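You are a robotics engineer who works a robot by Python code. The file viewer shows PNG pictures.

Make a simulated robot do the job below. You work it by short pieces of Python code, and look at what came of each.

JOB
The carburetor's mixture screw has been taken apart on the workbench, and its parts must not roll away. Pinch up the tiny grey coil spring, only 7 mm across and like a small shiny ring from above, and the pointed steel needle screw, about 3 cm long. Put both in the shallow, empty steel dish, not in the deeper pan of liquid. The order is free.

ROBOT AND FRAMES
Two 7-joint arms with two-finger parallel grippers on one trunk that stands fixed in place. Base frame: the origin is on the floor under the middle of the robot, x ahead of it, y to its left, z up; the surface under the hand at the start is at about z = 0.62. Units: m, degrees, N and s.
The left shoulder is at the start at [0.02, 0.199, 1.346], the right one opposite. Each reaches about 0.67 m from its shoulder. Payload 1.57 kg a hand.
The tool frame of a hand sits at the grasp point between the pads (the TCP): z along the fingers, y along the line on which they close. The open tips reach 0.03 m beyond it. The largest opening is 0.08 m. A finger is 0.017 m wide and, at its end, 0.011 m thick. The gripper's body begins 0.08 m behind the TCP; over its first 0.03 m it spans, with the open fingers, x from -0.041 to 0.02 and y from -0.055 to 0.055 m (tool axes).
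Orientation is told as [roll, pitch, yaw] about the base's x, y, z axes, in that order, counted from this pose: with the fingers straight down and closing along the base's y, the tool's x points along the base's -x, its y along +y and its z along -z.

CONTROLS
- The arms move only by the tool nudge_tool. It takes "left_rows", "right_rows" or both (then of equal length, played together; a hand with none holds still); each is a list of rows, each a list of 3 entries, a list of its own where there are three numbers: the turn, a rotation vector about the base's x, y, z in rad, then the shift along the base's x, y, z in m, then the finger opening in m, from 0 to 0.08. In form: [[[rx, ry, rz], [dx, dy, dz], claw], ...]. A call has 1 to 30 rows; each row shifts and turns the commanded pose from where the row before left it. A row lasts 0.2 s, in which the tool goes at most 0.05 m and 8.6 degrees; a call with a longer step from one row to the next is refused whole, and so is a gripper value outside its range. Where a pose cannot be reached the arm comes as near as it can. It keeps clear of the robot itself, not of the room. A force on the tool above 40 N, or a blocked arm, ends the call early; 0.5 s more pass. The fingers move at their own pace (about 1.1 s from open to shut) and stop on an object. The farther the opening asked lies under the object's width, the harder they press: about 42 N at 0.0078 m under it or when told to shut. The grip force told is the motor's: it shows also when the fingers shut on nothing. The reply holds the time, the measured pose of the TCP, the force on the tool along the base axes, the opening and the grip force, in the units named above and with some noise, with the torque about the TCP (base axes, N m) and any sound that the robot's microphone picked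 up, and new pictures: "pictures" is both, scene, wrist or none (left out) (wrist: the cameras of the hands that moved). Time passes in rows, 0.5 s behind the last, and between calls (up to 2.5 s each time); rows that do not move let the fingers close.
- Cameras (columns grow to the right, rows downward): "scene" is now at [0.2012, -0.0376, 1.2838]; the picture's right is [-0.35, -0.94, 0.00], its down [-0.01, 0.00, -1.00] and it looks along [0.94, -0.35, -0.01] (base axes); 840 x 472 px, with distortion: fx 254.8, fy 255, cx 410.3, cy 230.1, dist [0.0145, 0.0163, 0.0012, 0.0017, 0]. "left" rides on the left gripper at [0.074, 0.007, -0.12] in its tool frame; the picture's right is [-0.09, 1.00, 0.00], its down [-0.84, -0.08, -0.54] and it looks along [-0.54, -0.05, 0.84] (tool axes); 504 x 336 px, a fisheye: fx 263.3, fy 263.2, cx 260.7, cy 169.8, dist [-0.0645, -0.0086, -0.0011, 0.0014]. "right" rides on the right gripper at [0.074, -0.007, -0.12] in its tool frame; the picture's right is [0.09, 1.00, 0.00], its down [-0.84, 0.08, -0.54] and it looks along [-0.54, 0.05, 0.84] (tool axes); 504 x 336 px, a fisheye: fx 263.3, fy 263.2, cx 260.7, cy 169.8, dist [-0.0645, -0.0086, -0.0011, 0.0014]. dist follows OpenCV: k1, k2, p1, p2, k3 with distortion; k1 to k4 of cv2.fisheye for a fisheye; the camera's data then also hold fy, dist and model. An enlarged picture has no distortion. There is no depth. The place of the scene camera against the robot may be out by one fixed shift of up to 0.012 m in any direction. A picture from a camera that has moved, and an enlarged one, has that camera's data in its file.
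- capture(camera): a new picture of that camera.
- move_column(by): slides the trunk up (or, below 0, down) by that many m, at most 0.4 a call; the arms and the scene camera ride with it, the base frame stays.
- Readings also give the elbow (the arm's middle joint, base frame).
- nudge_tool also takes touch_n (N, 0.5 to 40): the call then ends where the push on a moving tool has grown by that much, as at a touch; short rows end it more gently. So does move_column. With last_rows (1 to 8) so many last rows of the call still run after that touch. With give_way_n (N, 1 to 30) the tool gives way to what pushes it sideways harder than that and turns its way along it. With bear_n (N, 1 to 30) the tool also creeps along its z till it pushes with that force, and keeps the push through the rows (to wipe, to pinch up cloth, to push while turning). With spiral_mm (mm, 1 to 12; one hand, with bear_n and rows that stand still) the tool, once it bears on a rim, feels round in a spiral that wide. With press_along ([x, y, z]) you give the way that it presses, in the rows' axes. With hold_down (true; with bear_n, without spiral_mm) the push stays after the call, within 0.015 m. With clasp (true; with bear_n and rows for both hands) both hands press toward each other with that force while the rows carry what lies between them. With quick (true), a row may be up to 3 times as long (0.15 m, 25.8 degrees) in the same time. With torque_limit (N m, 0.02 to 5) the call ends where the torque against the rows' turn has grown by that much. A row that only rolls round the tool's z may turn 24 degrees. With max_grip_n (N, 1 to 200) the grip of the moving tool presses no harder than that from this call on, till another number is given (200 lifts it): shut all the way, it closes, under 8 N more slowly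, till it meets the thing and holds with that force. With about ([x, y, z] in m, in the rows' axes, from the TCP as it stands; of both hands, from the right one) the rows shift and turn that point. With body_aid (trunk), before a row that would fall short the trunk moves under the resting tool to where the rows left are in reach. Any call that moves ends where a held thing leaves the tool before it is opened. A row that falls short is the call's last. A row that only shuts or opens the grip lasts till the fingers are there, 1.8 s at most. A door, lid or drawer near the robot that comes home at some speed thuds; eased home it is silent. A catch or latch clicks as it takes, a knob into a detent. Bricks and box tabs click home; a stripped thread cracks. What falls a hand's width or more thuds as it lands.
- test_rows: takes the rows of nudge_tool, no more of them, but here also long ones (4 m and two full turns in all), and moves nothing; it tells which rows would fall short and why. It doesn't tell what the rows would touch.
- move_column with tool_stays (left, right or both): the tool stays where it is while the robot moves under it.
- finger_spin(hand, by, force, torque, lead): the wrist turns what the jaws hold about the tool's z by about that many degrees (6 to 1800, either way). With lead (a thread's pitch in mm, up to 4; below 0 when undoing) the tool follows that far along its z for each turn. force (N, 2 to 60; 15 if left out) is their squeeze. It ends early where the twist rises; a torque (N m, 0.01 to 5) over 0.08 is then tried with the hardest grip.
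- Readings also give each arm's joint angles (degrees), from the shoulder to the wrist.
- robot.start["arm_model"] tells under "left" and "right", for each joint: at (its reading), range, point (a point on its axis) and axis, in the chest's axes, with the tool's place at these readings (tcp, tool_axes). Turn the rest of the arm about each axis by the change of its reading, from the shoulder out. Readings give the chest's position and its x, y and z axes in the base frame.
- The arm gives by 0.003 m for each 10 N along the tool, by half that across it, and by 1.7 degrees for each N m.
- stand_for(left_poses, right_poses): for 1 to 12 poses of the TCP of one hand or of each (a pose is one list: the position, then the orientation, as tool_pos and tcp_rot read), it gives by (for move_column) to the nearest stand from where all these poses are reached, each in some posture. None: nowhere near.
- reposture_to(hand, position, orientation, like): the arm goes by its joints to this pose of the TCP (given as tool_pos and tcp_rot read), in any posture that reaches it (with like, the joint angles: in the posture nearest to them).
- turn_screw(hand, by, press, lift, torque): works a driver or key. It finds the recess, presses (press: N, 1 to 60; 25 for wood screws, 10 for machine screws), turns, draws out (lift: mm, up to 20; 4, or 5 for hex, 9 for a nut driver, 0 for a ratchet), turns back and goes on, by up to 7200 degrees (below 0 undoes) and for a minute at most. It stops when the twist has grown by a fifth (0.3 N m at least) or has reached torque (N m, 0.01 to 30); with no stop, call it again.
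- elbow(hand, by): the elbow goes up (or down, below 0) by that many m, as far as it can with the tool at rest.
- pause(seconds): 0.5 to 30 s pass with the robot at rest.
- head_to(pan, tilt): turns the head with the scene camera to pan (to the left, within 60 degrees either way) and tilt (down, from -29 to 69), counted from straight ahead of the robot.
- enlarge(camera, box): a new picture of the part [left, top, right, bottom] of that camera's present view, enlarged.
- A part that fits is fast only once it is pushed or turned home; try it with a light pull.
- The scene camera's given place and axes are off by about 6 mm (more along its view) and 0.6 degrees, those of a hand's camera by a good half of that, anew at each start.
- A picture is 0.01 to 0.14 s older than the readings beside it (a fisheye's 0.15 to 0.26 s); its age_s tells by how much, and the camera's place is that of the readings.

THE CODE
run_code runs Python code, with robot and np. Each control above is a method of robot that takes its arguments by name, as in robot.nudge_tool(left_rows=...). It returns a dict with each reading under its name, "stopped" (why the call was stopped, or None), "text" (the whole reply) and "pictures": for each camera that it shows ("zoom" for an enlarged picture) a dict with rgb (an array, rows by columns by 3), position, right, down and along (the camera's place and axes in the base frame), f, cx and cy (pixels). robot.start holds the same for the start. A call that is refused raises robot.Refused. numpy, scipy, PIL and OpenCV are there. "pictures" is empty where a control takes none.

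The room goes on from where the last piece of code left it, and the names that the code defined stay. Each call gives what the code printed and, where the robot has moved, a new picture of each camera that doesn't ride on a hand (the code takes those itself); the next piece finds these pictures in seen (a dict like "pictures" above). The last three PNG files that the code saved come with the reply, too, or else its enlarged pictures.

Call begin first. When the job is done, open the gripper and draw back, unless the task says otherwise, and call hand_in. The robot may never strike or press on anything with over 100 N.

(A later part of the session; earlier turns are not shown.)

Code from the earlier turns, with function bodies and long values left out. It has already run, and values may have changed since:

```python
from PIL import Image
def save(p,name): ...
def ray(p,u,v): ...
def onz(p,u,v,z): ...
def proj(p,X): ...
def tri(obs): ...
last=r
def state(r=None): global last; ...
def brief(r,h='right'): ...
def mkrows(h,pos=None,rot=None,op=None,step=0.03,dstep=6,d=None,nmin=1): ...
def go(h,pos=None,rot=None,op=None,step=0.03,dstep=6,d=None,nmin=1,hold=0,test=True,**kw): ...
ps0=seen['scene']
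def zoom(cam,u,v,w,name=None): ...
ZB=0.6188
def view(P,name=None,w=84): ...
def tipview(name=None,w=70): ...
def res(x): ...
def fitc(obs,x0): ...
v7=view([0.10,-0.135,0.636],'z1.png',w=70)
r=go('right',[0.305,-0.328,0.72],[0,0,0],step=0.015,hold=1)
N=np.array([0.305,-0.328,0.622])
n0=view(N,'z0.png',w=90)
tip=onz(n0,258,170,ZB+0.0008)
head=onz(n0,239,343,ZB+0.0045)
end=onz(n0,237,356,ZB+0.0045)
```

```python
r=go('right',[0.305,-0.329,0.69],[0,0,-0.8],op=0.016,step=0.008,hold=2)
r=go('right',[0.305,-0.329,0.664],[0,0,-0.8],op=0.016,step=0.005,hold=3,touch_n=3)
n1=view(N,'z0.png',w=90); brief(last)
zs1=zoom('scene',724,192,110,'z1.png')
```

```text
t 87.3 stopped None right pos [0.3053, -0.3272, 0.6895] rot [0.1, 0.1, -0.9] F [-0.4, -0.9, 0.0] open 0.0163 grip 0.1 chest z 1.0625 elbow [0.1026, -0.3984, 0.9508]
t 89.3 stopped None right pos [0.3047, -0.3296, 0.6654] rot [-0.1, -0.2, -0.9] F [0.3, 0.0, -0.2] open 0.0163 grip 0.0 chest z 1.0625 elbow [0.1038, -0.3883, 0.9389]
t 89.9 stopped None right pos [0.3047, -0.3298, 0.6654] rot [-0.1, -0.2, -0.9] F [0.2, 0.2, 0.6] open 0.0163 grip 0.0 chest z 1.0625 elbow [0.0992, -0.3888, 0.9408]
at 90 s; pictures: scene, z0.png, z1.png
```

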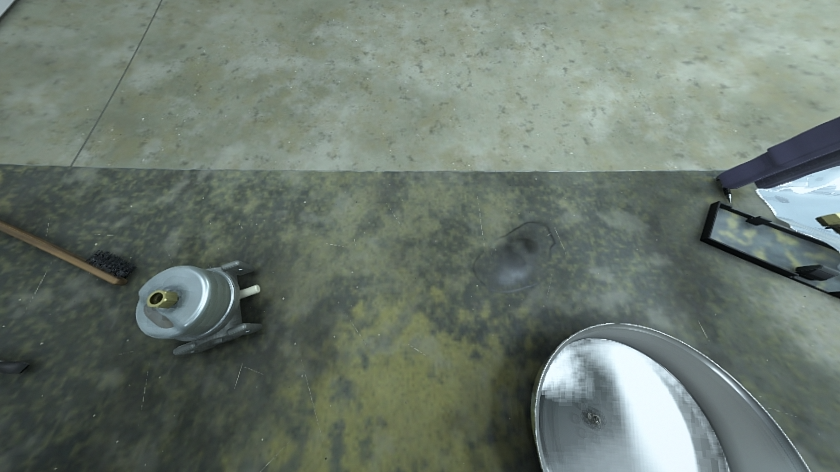

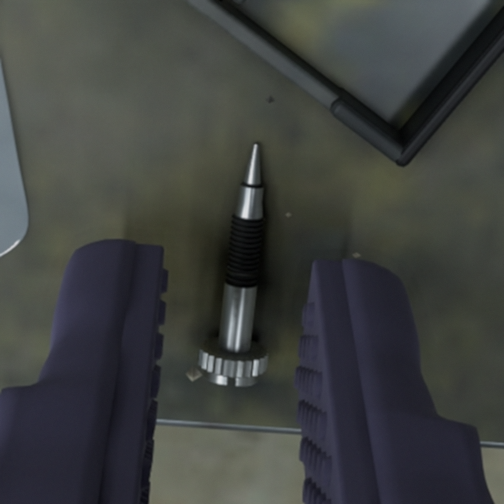

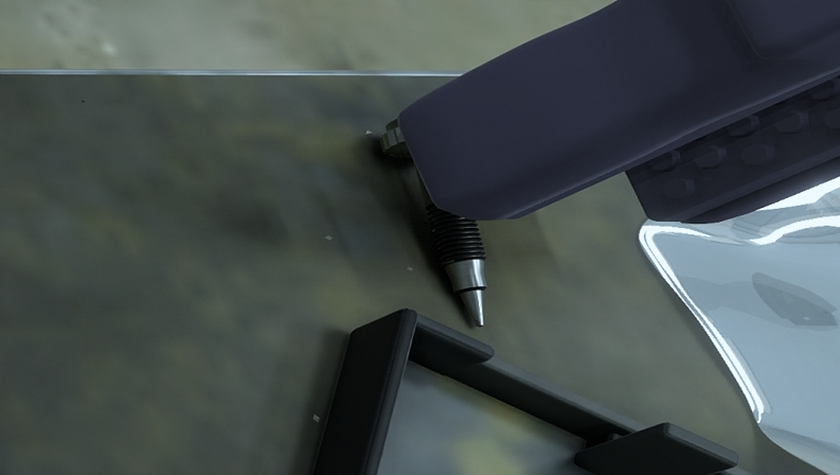

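```python
tip=onz(n1,256,143,ZB+0.0008); head=onz(n1,233,362,ZB+0.0045)
print(tip,head,np.degrees(np.arctan2(*(head-tip)[[1,0]])),'under head',onz(n1,235,351,ZB+.0045))
print(tri([(n0,258,170),(n1,256,143)]),tri([(n0,332,261),(n1,356,256)]))
zt_=n1['tcp'][2]-0.03
a=onz(n1,163,247,zt_); b=onz(n1,314,261,zt_); print('tips',a,b,(a+b)/2,'tcp',n1['tcp'])
ymid=(tip[1]*0.42+head[1]*0.58)-((a+b)/2-n1['tcp'])[1]
print('ymid',ymid)
r=go('right',[0.3045,ymid,0.655],[0,0,-0.8],step=0.003,hold=3,touch_n=3)
n2=view(N,'z0.png',w=90); brief(last)
```

```text
[ 0.2898 -0.3282  0.6196] [ 0.3185 -0.3288  0.6233] -1.143387712054157 under head [ 0.3168 -0.3286  0.6233]
(array([ 0.2856, -0.3289,  0.6317]), [0.0001928701883677644, 0.00019287018836777154]) (array([ 0.2993, -0.3155,  0.63  ]), [0.00018944884322171854, 0.0001894488432217467])
tips [ 0.2976 -0.3386  0.6354] [ 0.298  -0.3209  0.6354] [ 0.2978 -0.3298  0.6354] tcp [ 0.3047 -0.3298  0.6654]
ymid -0.328565765680285
t 91.5 stopped None right pos [0.3053, -0.3283, 0.6545] rot [-0.1, -0.2, -0.9] F [-0.1, -0.1, -0.2] open 0.0163 grip 0.0 chest z 1.0625 elbow [0.1026, -0.3852, 0.9359]
t 92.1 stopped None right pos [0.3053, -0.3284, 0.6546] rot [-0.1, -0.2, -0.9] F [0.1, 0.1, -1.0] open 0.0163 grip 0.1 chest z 1.0625 elbow [0.1026, -0.3852, 0.9359]
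at 92 s; pictures: scene, z0.png
```

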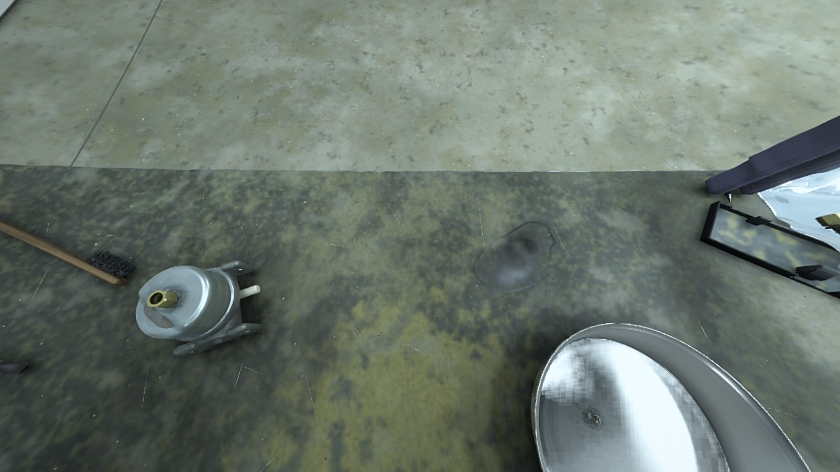

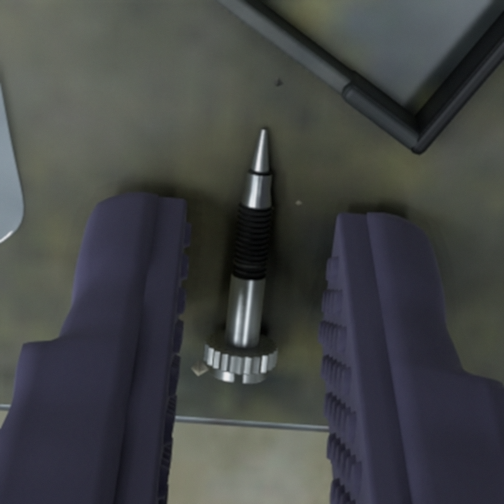

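```python
r=go('right',d=[-0.0008,0,-0.0025],step=0.001,touch_n=2.5,test=False)
r=go('right',d=[0,0,-0.006],step=0.0005,touch_n=2.0,test=False)
n3=view(N,'z0.png',w=90); brief(last)
```

```text
t 93.1 stopped None right pos [0.3036, -0.3285, 0.6514] rot [-0.1, -0.2, -0.9] F [0.2, -0.2, -0.3] open 0.0163 grip 0.0 chest z 1.0625 elbow [0.0974, -0.3862, 0.9355]
t 94.9 stopped stopped in row 6 (right hand): the force on the tool changed by as much as was asked; the commanded pose now lies on the row's line, as far along as the tool got right pos [0.3033, -0.3299, 0.6496] rot [-0.1, -0.2, -0.9] F [-0.7, 0.4, 0.0] open 0.0163 grip 0.1 chest z 1.0625 elbow [0.0994, -0.3838, 0.934]
   ! stopped in row 6 (right hand): the force on the tool changed by as much as was asked; the commanded pose now lies on the row's line, as far along as the tool got
t 95.5 stopped None right pos [0.3034, -0.3298, 0.6496] rot [-0.1, -0.2, -0.9] F [0.0, 1.0, -0.5] open 0.0163 grip 0.1 chest z 1.0625 elbow [0.0994, -0.3838, 0.934]
at 95 s; pictures: scene, z0.png
```

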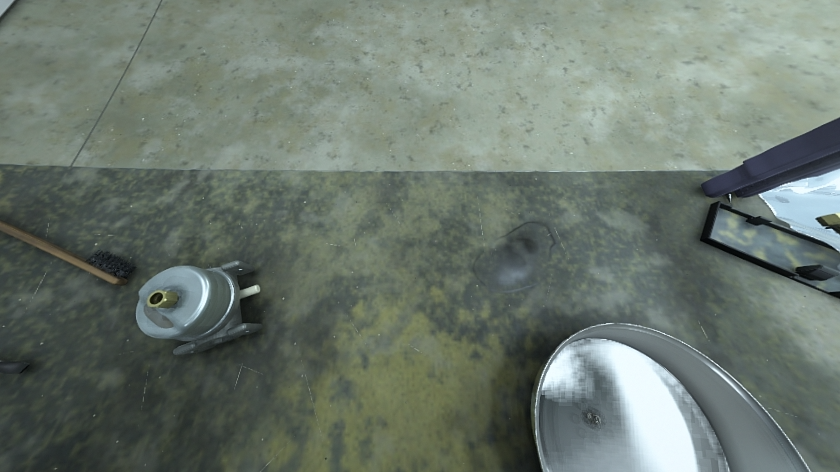

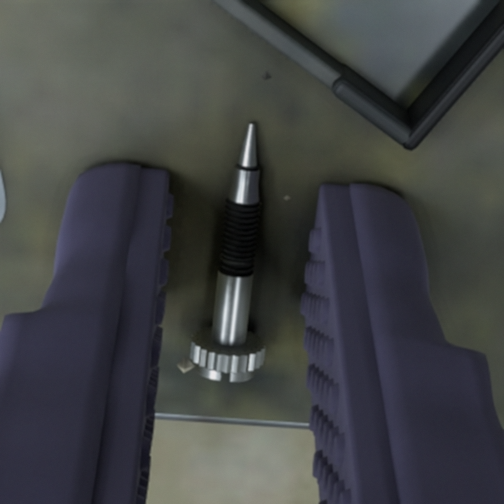

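```python
r=go('right',d=[0,0,0],op=0.001,hold=8,test=False,max_grip_n=7)
r=robot.pause(seconds=1.0); state(r); brief(r)
n4=view(N,'z0.png',w=90); brief(last)
```

```text
t 98.6 stopped None right pos [0.3037, -0.3276, 0.6497] rot [-0.1, -0.2, -0.9] F [0.7, 0.4, -0.9] open 0.0032 grip 10.4 chest z 1.0625 elbow [0.0994, -0.3838, 0.934]
t 99.6 stopped None right pos [0.3037, -0.3276, 0.6497] rot [-0.1, -0.2, -0.9] F [-0.5, 0.0, -0.3] open 0.0032 grip 10.0 chest z 1.0625 elbow [0.0994, -0.3838, 0.934]
t 100.2 stopped None right pos [0.3037, -0.3276, 0.6497] rot [-0.1, -0.2, -0.9] F [0.2, -0.4, -0.5] open 0.0032 grip 10.3 chest z 1.0625 elbow [0.0994, -0.3838, 0.934]
at 100 s; pictures: scene, z0.png
```

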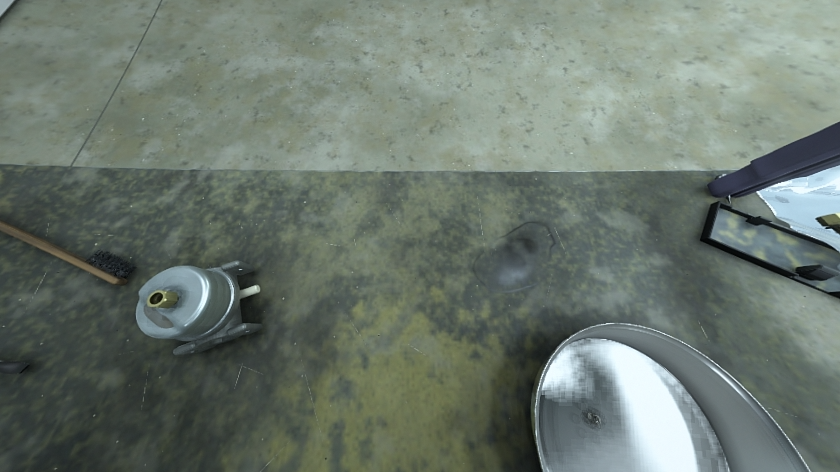

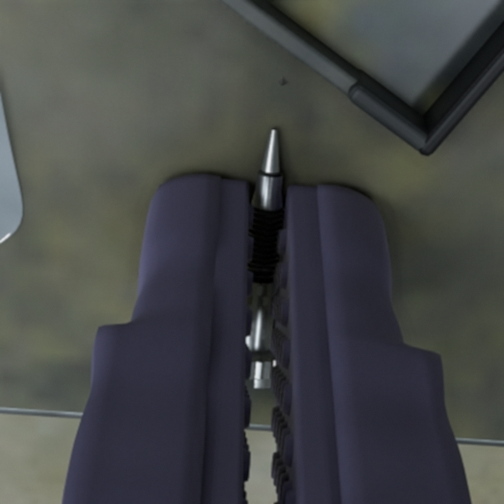

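```python
r=go('right',d=[0,0,0.006],step=0.0015,hold=2,test=False)
n5=tipview('z0.png',w=80); brief(last)
zs1=zoom('scene',724,190,90,'z1.png')
```

```text
t 101.5 stopped None right pos [0.3036, -0.3273, 0.6559] rot [-0.1, -0.2, -0.9] F [0.3, -0.2, -0.2] open 0.0032 grip 9.9 chest z 1.0625 elbow [0.1005, -0.3886, 0.935]
t 102.1 stopped None right pos [0.3035, -0.3273, 0.6558] rot [-0.1, -0.2, -0.9] F [-0.5, -0.7, -0.5] open 0.0032 grip 10.5 chest z 1.0625 elbow [0.1005, -0.3886, 0.935]
at 102 s; pictures: scene, z0.png, z1.png
```

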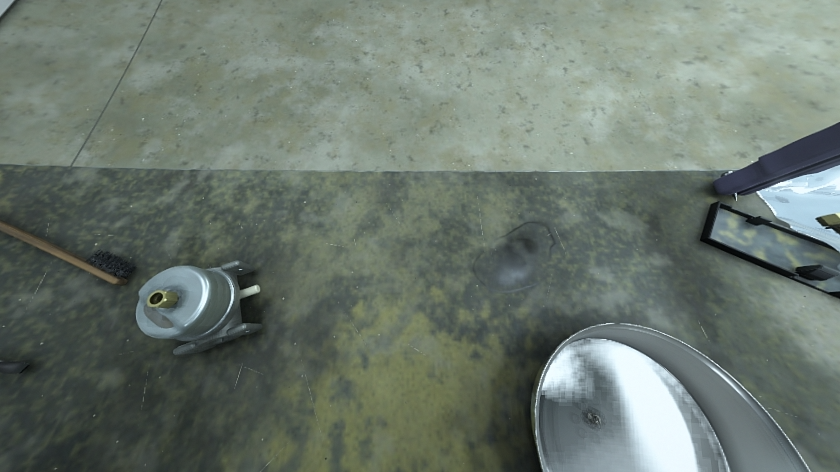

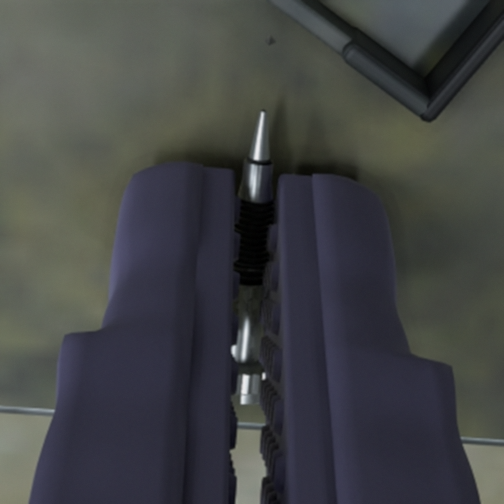

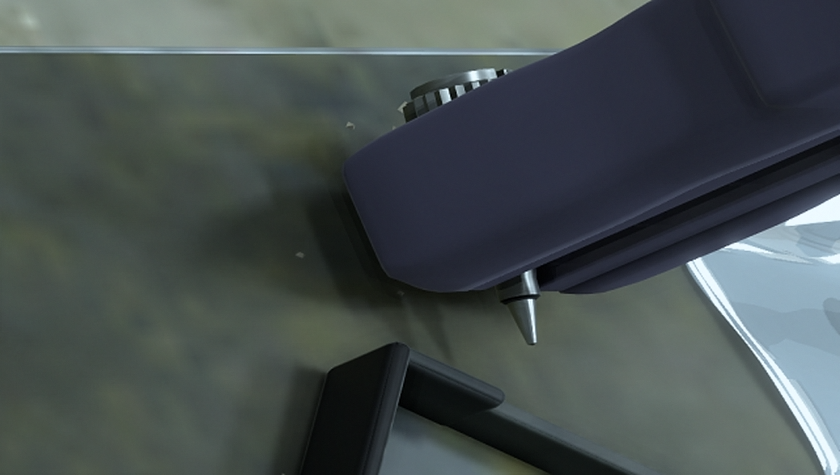

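```python
r=go('right',d=[0,0,0.04],step=0.006)
r=go('right',[0.24,-0.25,0.70],[0,0,0],step=0.012)
assert r['right_opening']>0.0025
r=robot.move_column(by=0.085); state(r); brief(r)
assert r['right_opening']>0.0025
r=go('right',[0.093,-0.175,0.73],[0,0,0],step=0.012,hold=1)
n6=tipview('z0.png',w=80); brief(last); save(n6['full'],'r.png')
```

```text
t 103.8 stopped None right pos [0.3021, -0.3275, 0.6957] rot [-0.2, -0.2, -0.9] F [0.0, 0.2, -0.6] open 0.0032 grip 10.4 chest z 1.0625 elbow [0.0976, -0.3997, 0.9544]
t 106.0 stopped None right pos [0.241, -0.2513, 0.7003] rot [0.1, 0.0, 0.1] F [-0.2, 0.3, -0.4] open 0.0032 grip 10.3 chest z 1.0625 elbow [0.0802, -0.3992, 0.945]
t 107.6 stopped None right pos [0.2407, -0.25, 0.784] rot [0.2, 0.1, 0.1] F [-0.4, 0.6, -0.5] open 0.0032 grip 10.0 chest z 1.1453 elbow [0.0784, -0.4009, 1.0317]
t 111.2 stopped None right pos [0.0947, -0.1749, 0.7308] rot [0.1, 0.0, 0.0] F [-0.4, -0.5, -0.2] open 0.0035 grip 9.3 chest z 1.1453 elbow [0.0229, -0.3818, 0.9885]
t 111.8 stopped None right pos [0.0949, -0.175, 0.7308] rot [0.1, 0.0, 0.0] F [0.9, -0.3, 0.4] open 0.0035 grip 9.5 chest z 1.1453 elbow [0.0229, -0.3818, 0.9885]
at 112 s; pictures: scene, z0.png, r.png
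```

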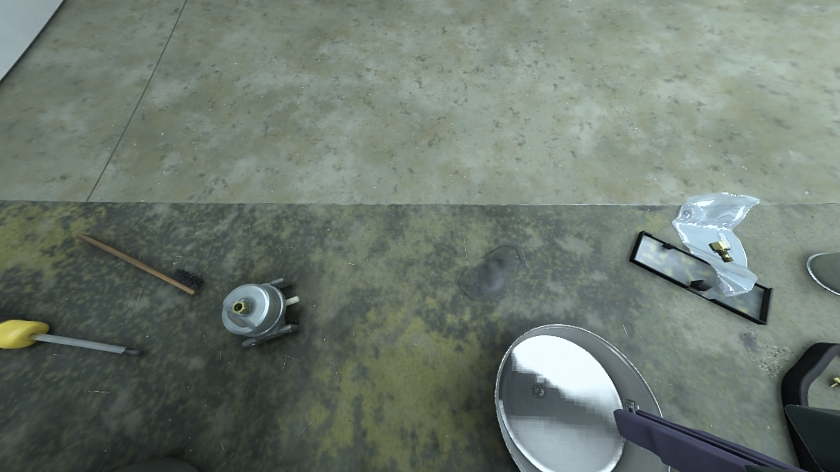

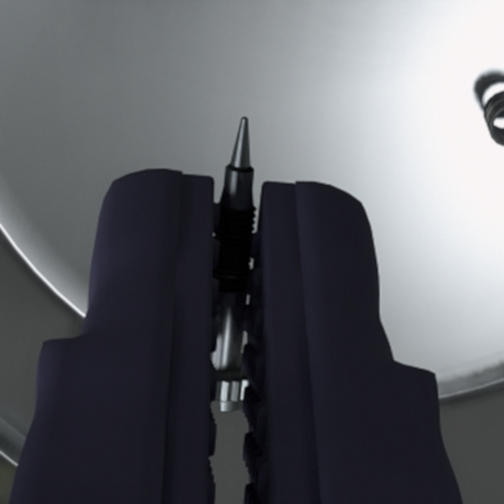

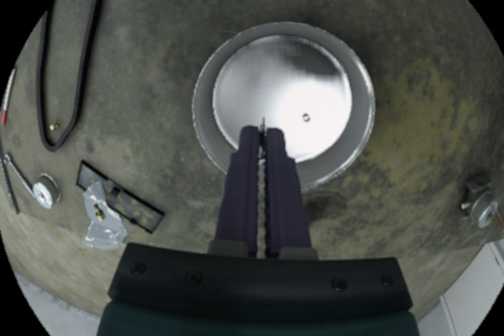

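```python
r=go('right',[0.092,-0.173,0.671],[0,0,0],step=0.005,touch_n=3,hold=1)
if r['stopped'] is None:
    r=go('right',d=[0,0,-0.011],step=0.0005,touch_n=2.0)
n7=tipview('z0.png',w=80); brief(last)
```

```text
t 114.6 stopped None right pos [0.0913, -0.1741, 0.6719] rot [0.1, 0.0, 0.1] F [0.4, 0.5, 0.5] open 0.0035 grip 9.7 chest z 1.1453 elbow [0.0159, -0.3601, 0.9708]
t 118.2 stopped stopped in row 16 (right hand): the force on the tool changed by as much as was asked; the commanded pose now lies on the row's line, as far along as the tool got right pos [0.0924, -0.1736, 0.6646] rot [0.1, 0.0, 0.1] F [-1.1, 0.6, 0.9] open 0.0035 grip 9.0 chest z 1.1453 elbow [0.0139, -0.3585, 0.968]
   ! stopped in row 16 (right hand): the force on the tool changed by as much as was asked; the commanded pose now lies on the row's line, as far along as the tool got
t 118.8 stopped None right pos [0.0924, -0.1736, 0.6646] rot [0.1, 0.0, 0.1] F [0.2, 0.2, 1.5] open 0.0035 grip 9.6 chest z 1.1453 elbow [0.0139, -0.3585, 0.968]
at 119 s; pictures: scene, z0.png
```

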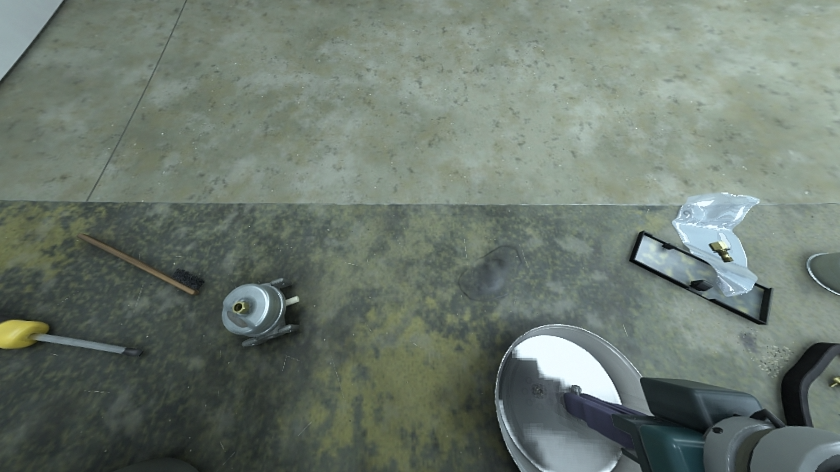

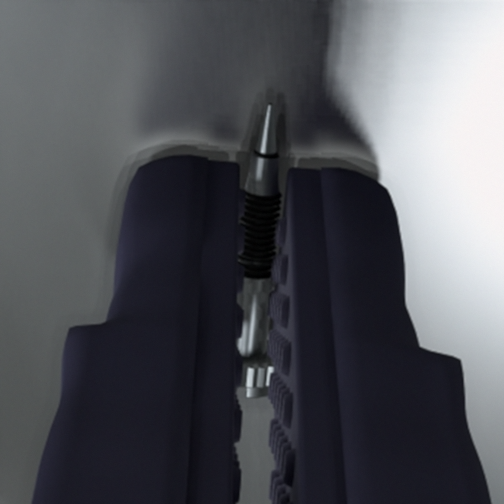

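```python
r=go('right',d=[0,0,0.0003],hold=1,test=False)
r=go('right',d=[0,0,0],op=0.018,hold=8,test=False)
n8=tipview('z0.png',w=80); brief(last)
r=go('right',d=[0,0,0.015],step=0.003)
r=go('right',d=[0,0,0.055],step=0.012,hold=1)
n9=view([0.095,-0.155,0.636],'z1.png',w=130); save(n9['full'],'r.png')
```

```text
t 119.5 stopped None right pos [0.0919, -0.1742, 0.6641] rot [0.1, 0.0, 0.1] F [0.0, 0.0, -0.5] open 0.0035 grip 9.0 chest z 1.1453 elbow [0.0154, -0.3621, 0.967]
t 121.9 stopped None right pos [0.0919, -0.1741, 0.6641] rot [0.1, 0.0, 0.1] F [0.1, -0.2, 1.3] open 0.0183 grip 0.0 chest z 1.1453 elbow [0.0154, -0.3621, 0.967]
t 122.5 stopped None right pos [0.0919, -0.1741, 0.6641] rot [0.1, 0.0, 0.1] F [0.0, 0.0, -0.2] open 0.0183 grip 0.1 chest z 1.1453 elbow [0.0154, -0.3621, 0.967]
t 123.8 stopped None right pos [0.0914, -0.1732, 0.6803] rot [0.1, 0.0, 0.0] F [1.2, 0.4, -0.2] open 0.0183 grip 0.1 chest z 1.1453 elbow [0.0167, -0.368, 0.9733]
t 125.2 stopped None right pos [0.0915, -0.1741, 0.7348] rot [0.1, 0.0, 0.0] F [-0.3, -0.2, -0.1] open 0.0183 grip 0.1 chest z 1.1453 elbow [0.0195, -0.3805, 0.9878]
at 126 s; pictures: scene, z0.png, z1.png, r.png
```

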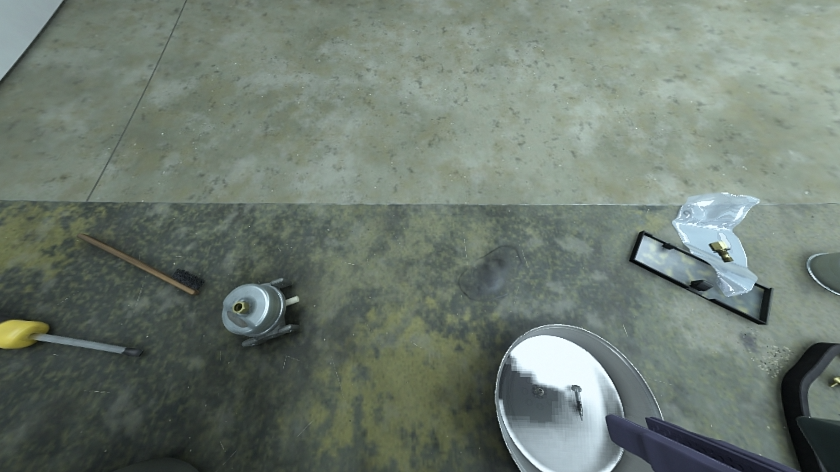

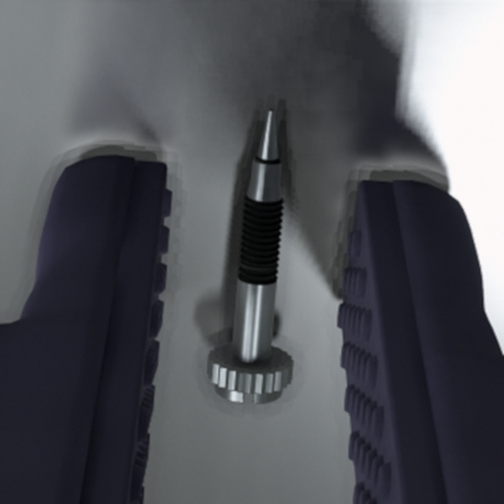

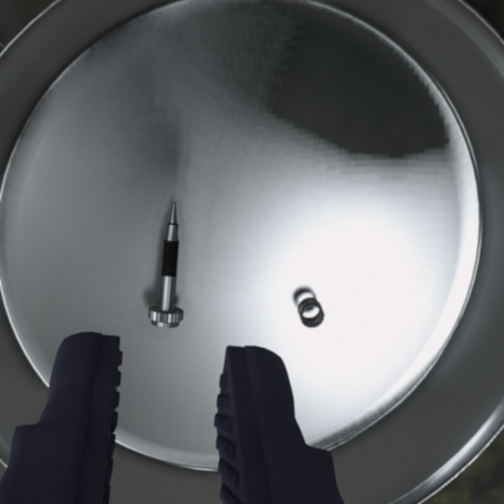

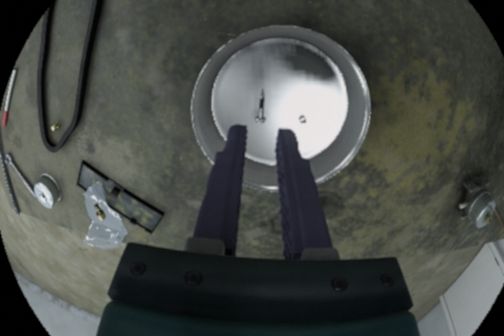

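```python
r=go('right',[0.17,-0.22,0.78],[0,0,0],step=0.02,op=0.08,max_grip_n=200)
r=go('right',[0.26,-0.28,0.84],[0,0,0],step=0.025,op=0.08)
r=robot.move_column(by=0.2); state(r); brief(r); brief(r,'left')
r=robot.pause(seconds=3); state(r)
pf=robot.capture(camera='scene')['pictures']['scene']
Image.fromarray(np.vstack([ps0['rgb'][220:],pf['rgb'][220:]]).astype(np.uint8)).save('cmp.png')
zf=zoom('scene',505,377,200,'z0.png')
```

```text
t 127.4 stopped None right pos [0.1696, -0.2201, 0.7807] rot [0.0, 0.1, 0.1] F [0.1, -0.4, -0.7] open 0.08 grip 0.2 chest z 1.1453 elbow [0.0551, -0.4045, 1.0259]
t 128.8 stopped None right pos [0.2611, -0.2807, 0.8404] rot [0.0, 0.1, 0.1] F [0.3, 0.5, -0.2] open 0.08 grip 0.1 chest z 1.1453 elbow [0.0827, -0.411, 1.058]
t 131.8 stopped None right pos [0.2599, -0.279, 1.0409] rot [0.0, 0.0, 0.1] F [0.3, 0.9, 0.4] open 0.08 grip 0.0 chest z 1.3458 elbow [0.084, -0.4153, 1.2589]
t 131.8 stopped None left pos [0.2509, 0.2497, 1.0703] rot [0.1, 0.3, -89.9] F [0.2, -0.1, -0.5] open 0.0798 grip 0.1 chest z 1.3458 elbow [0.1116, 0.4196, 1.3108]
at 135 s; pictures: scene, cmp.png, z0.png
```

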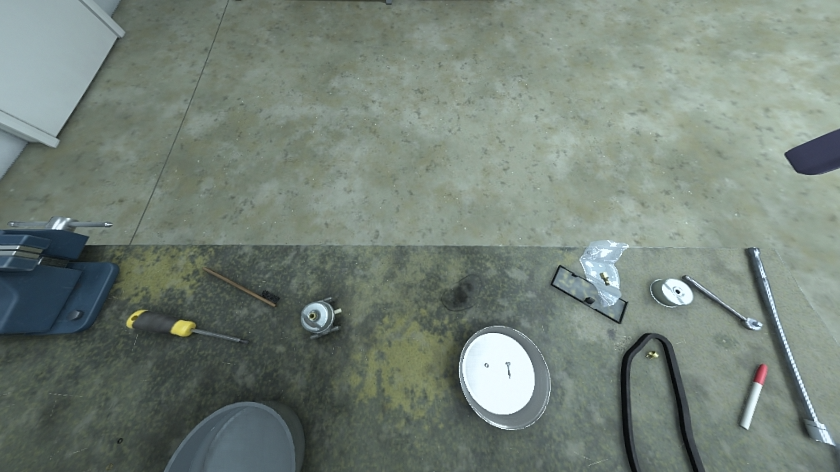

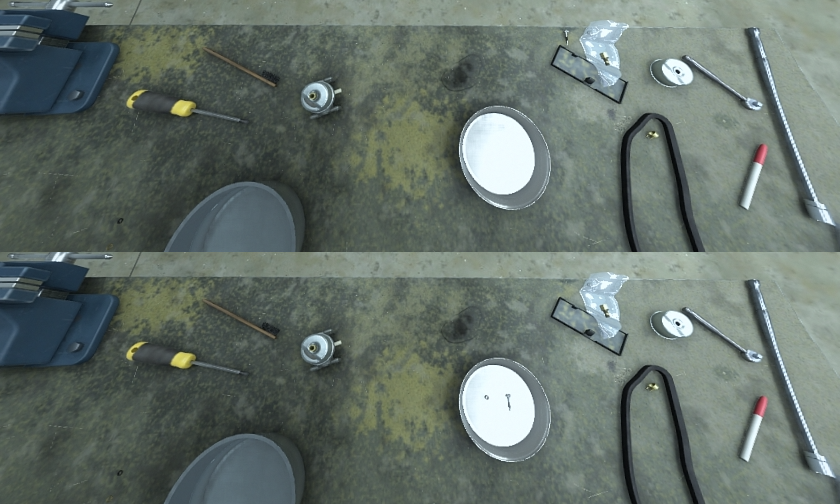

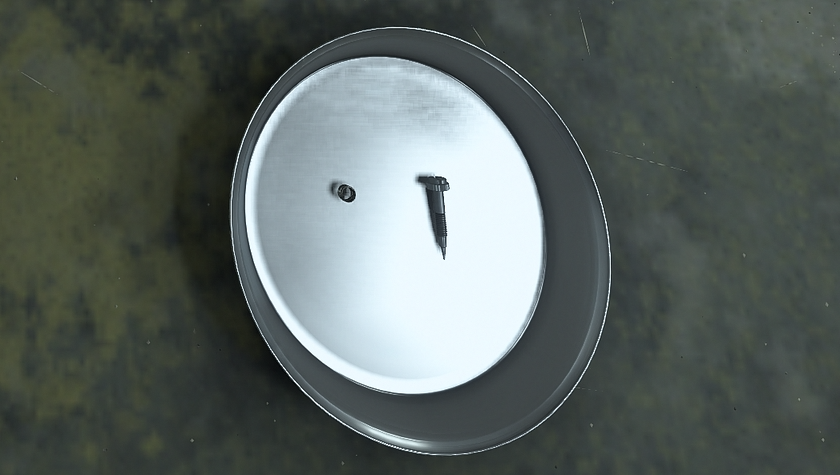

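Request:
hand_in()

```text
Handed in.
```

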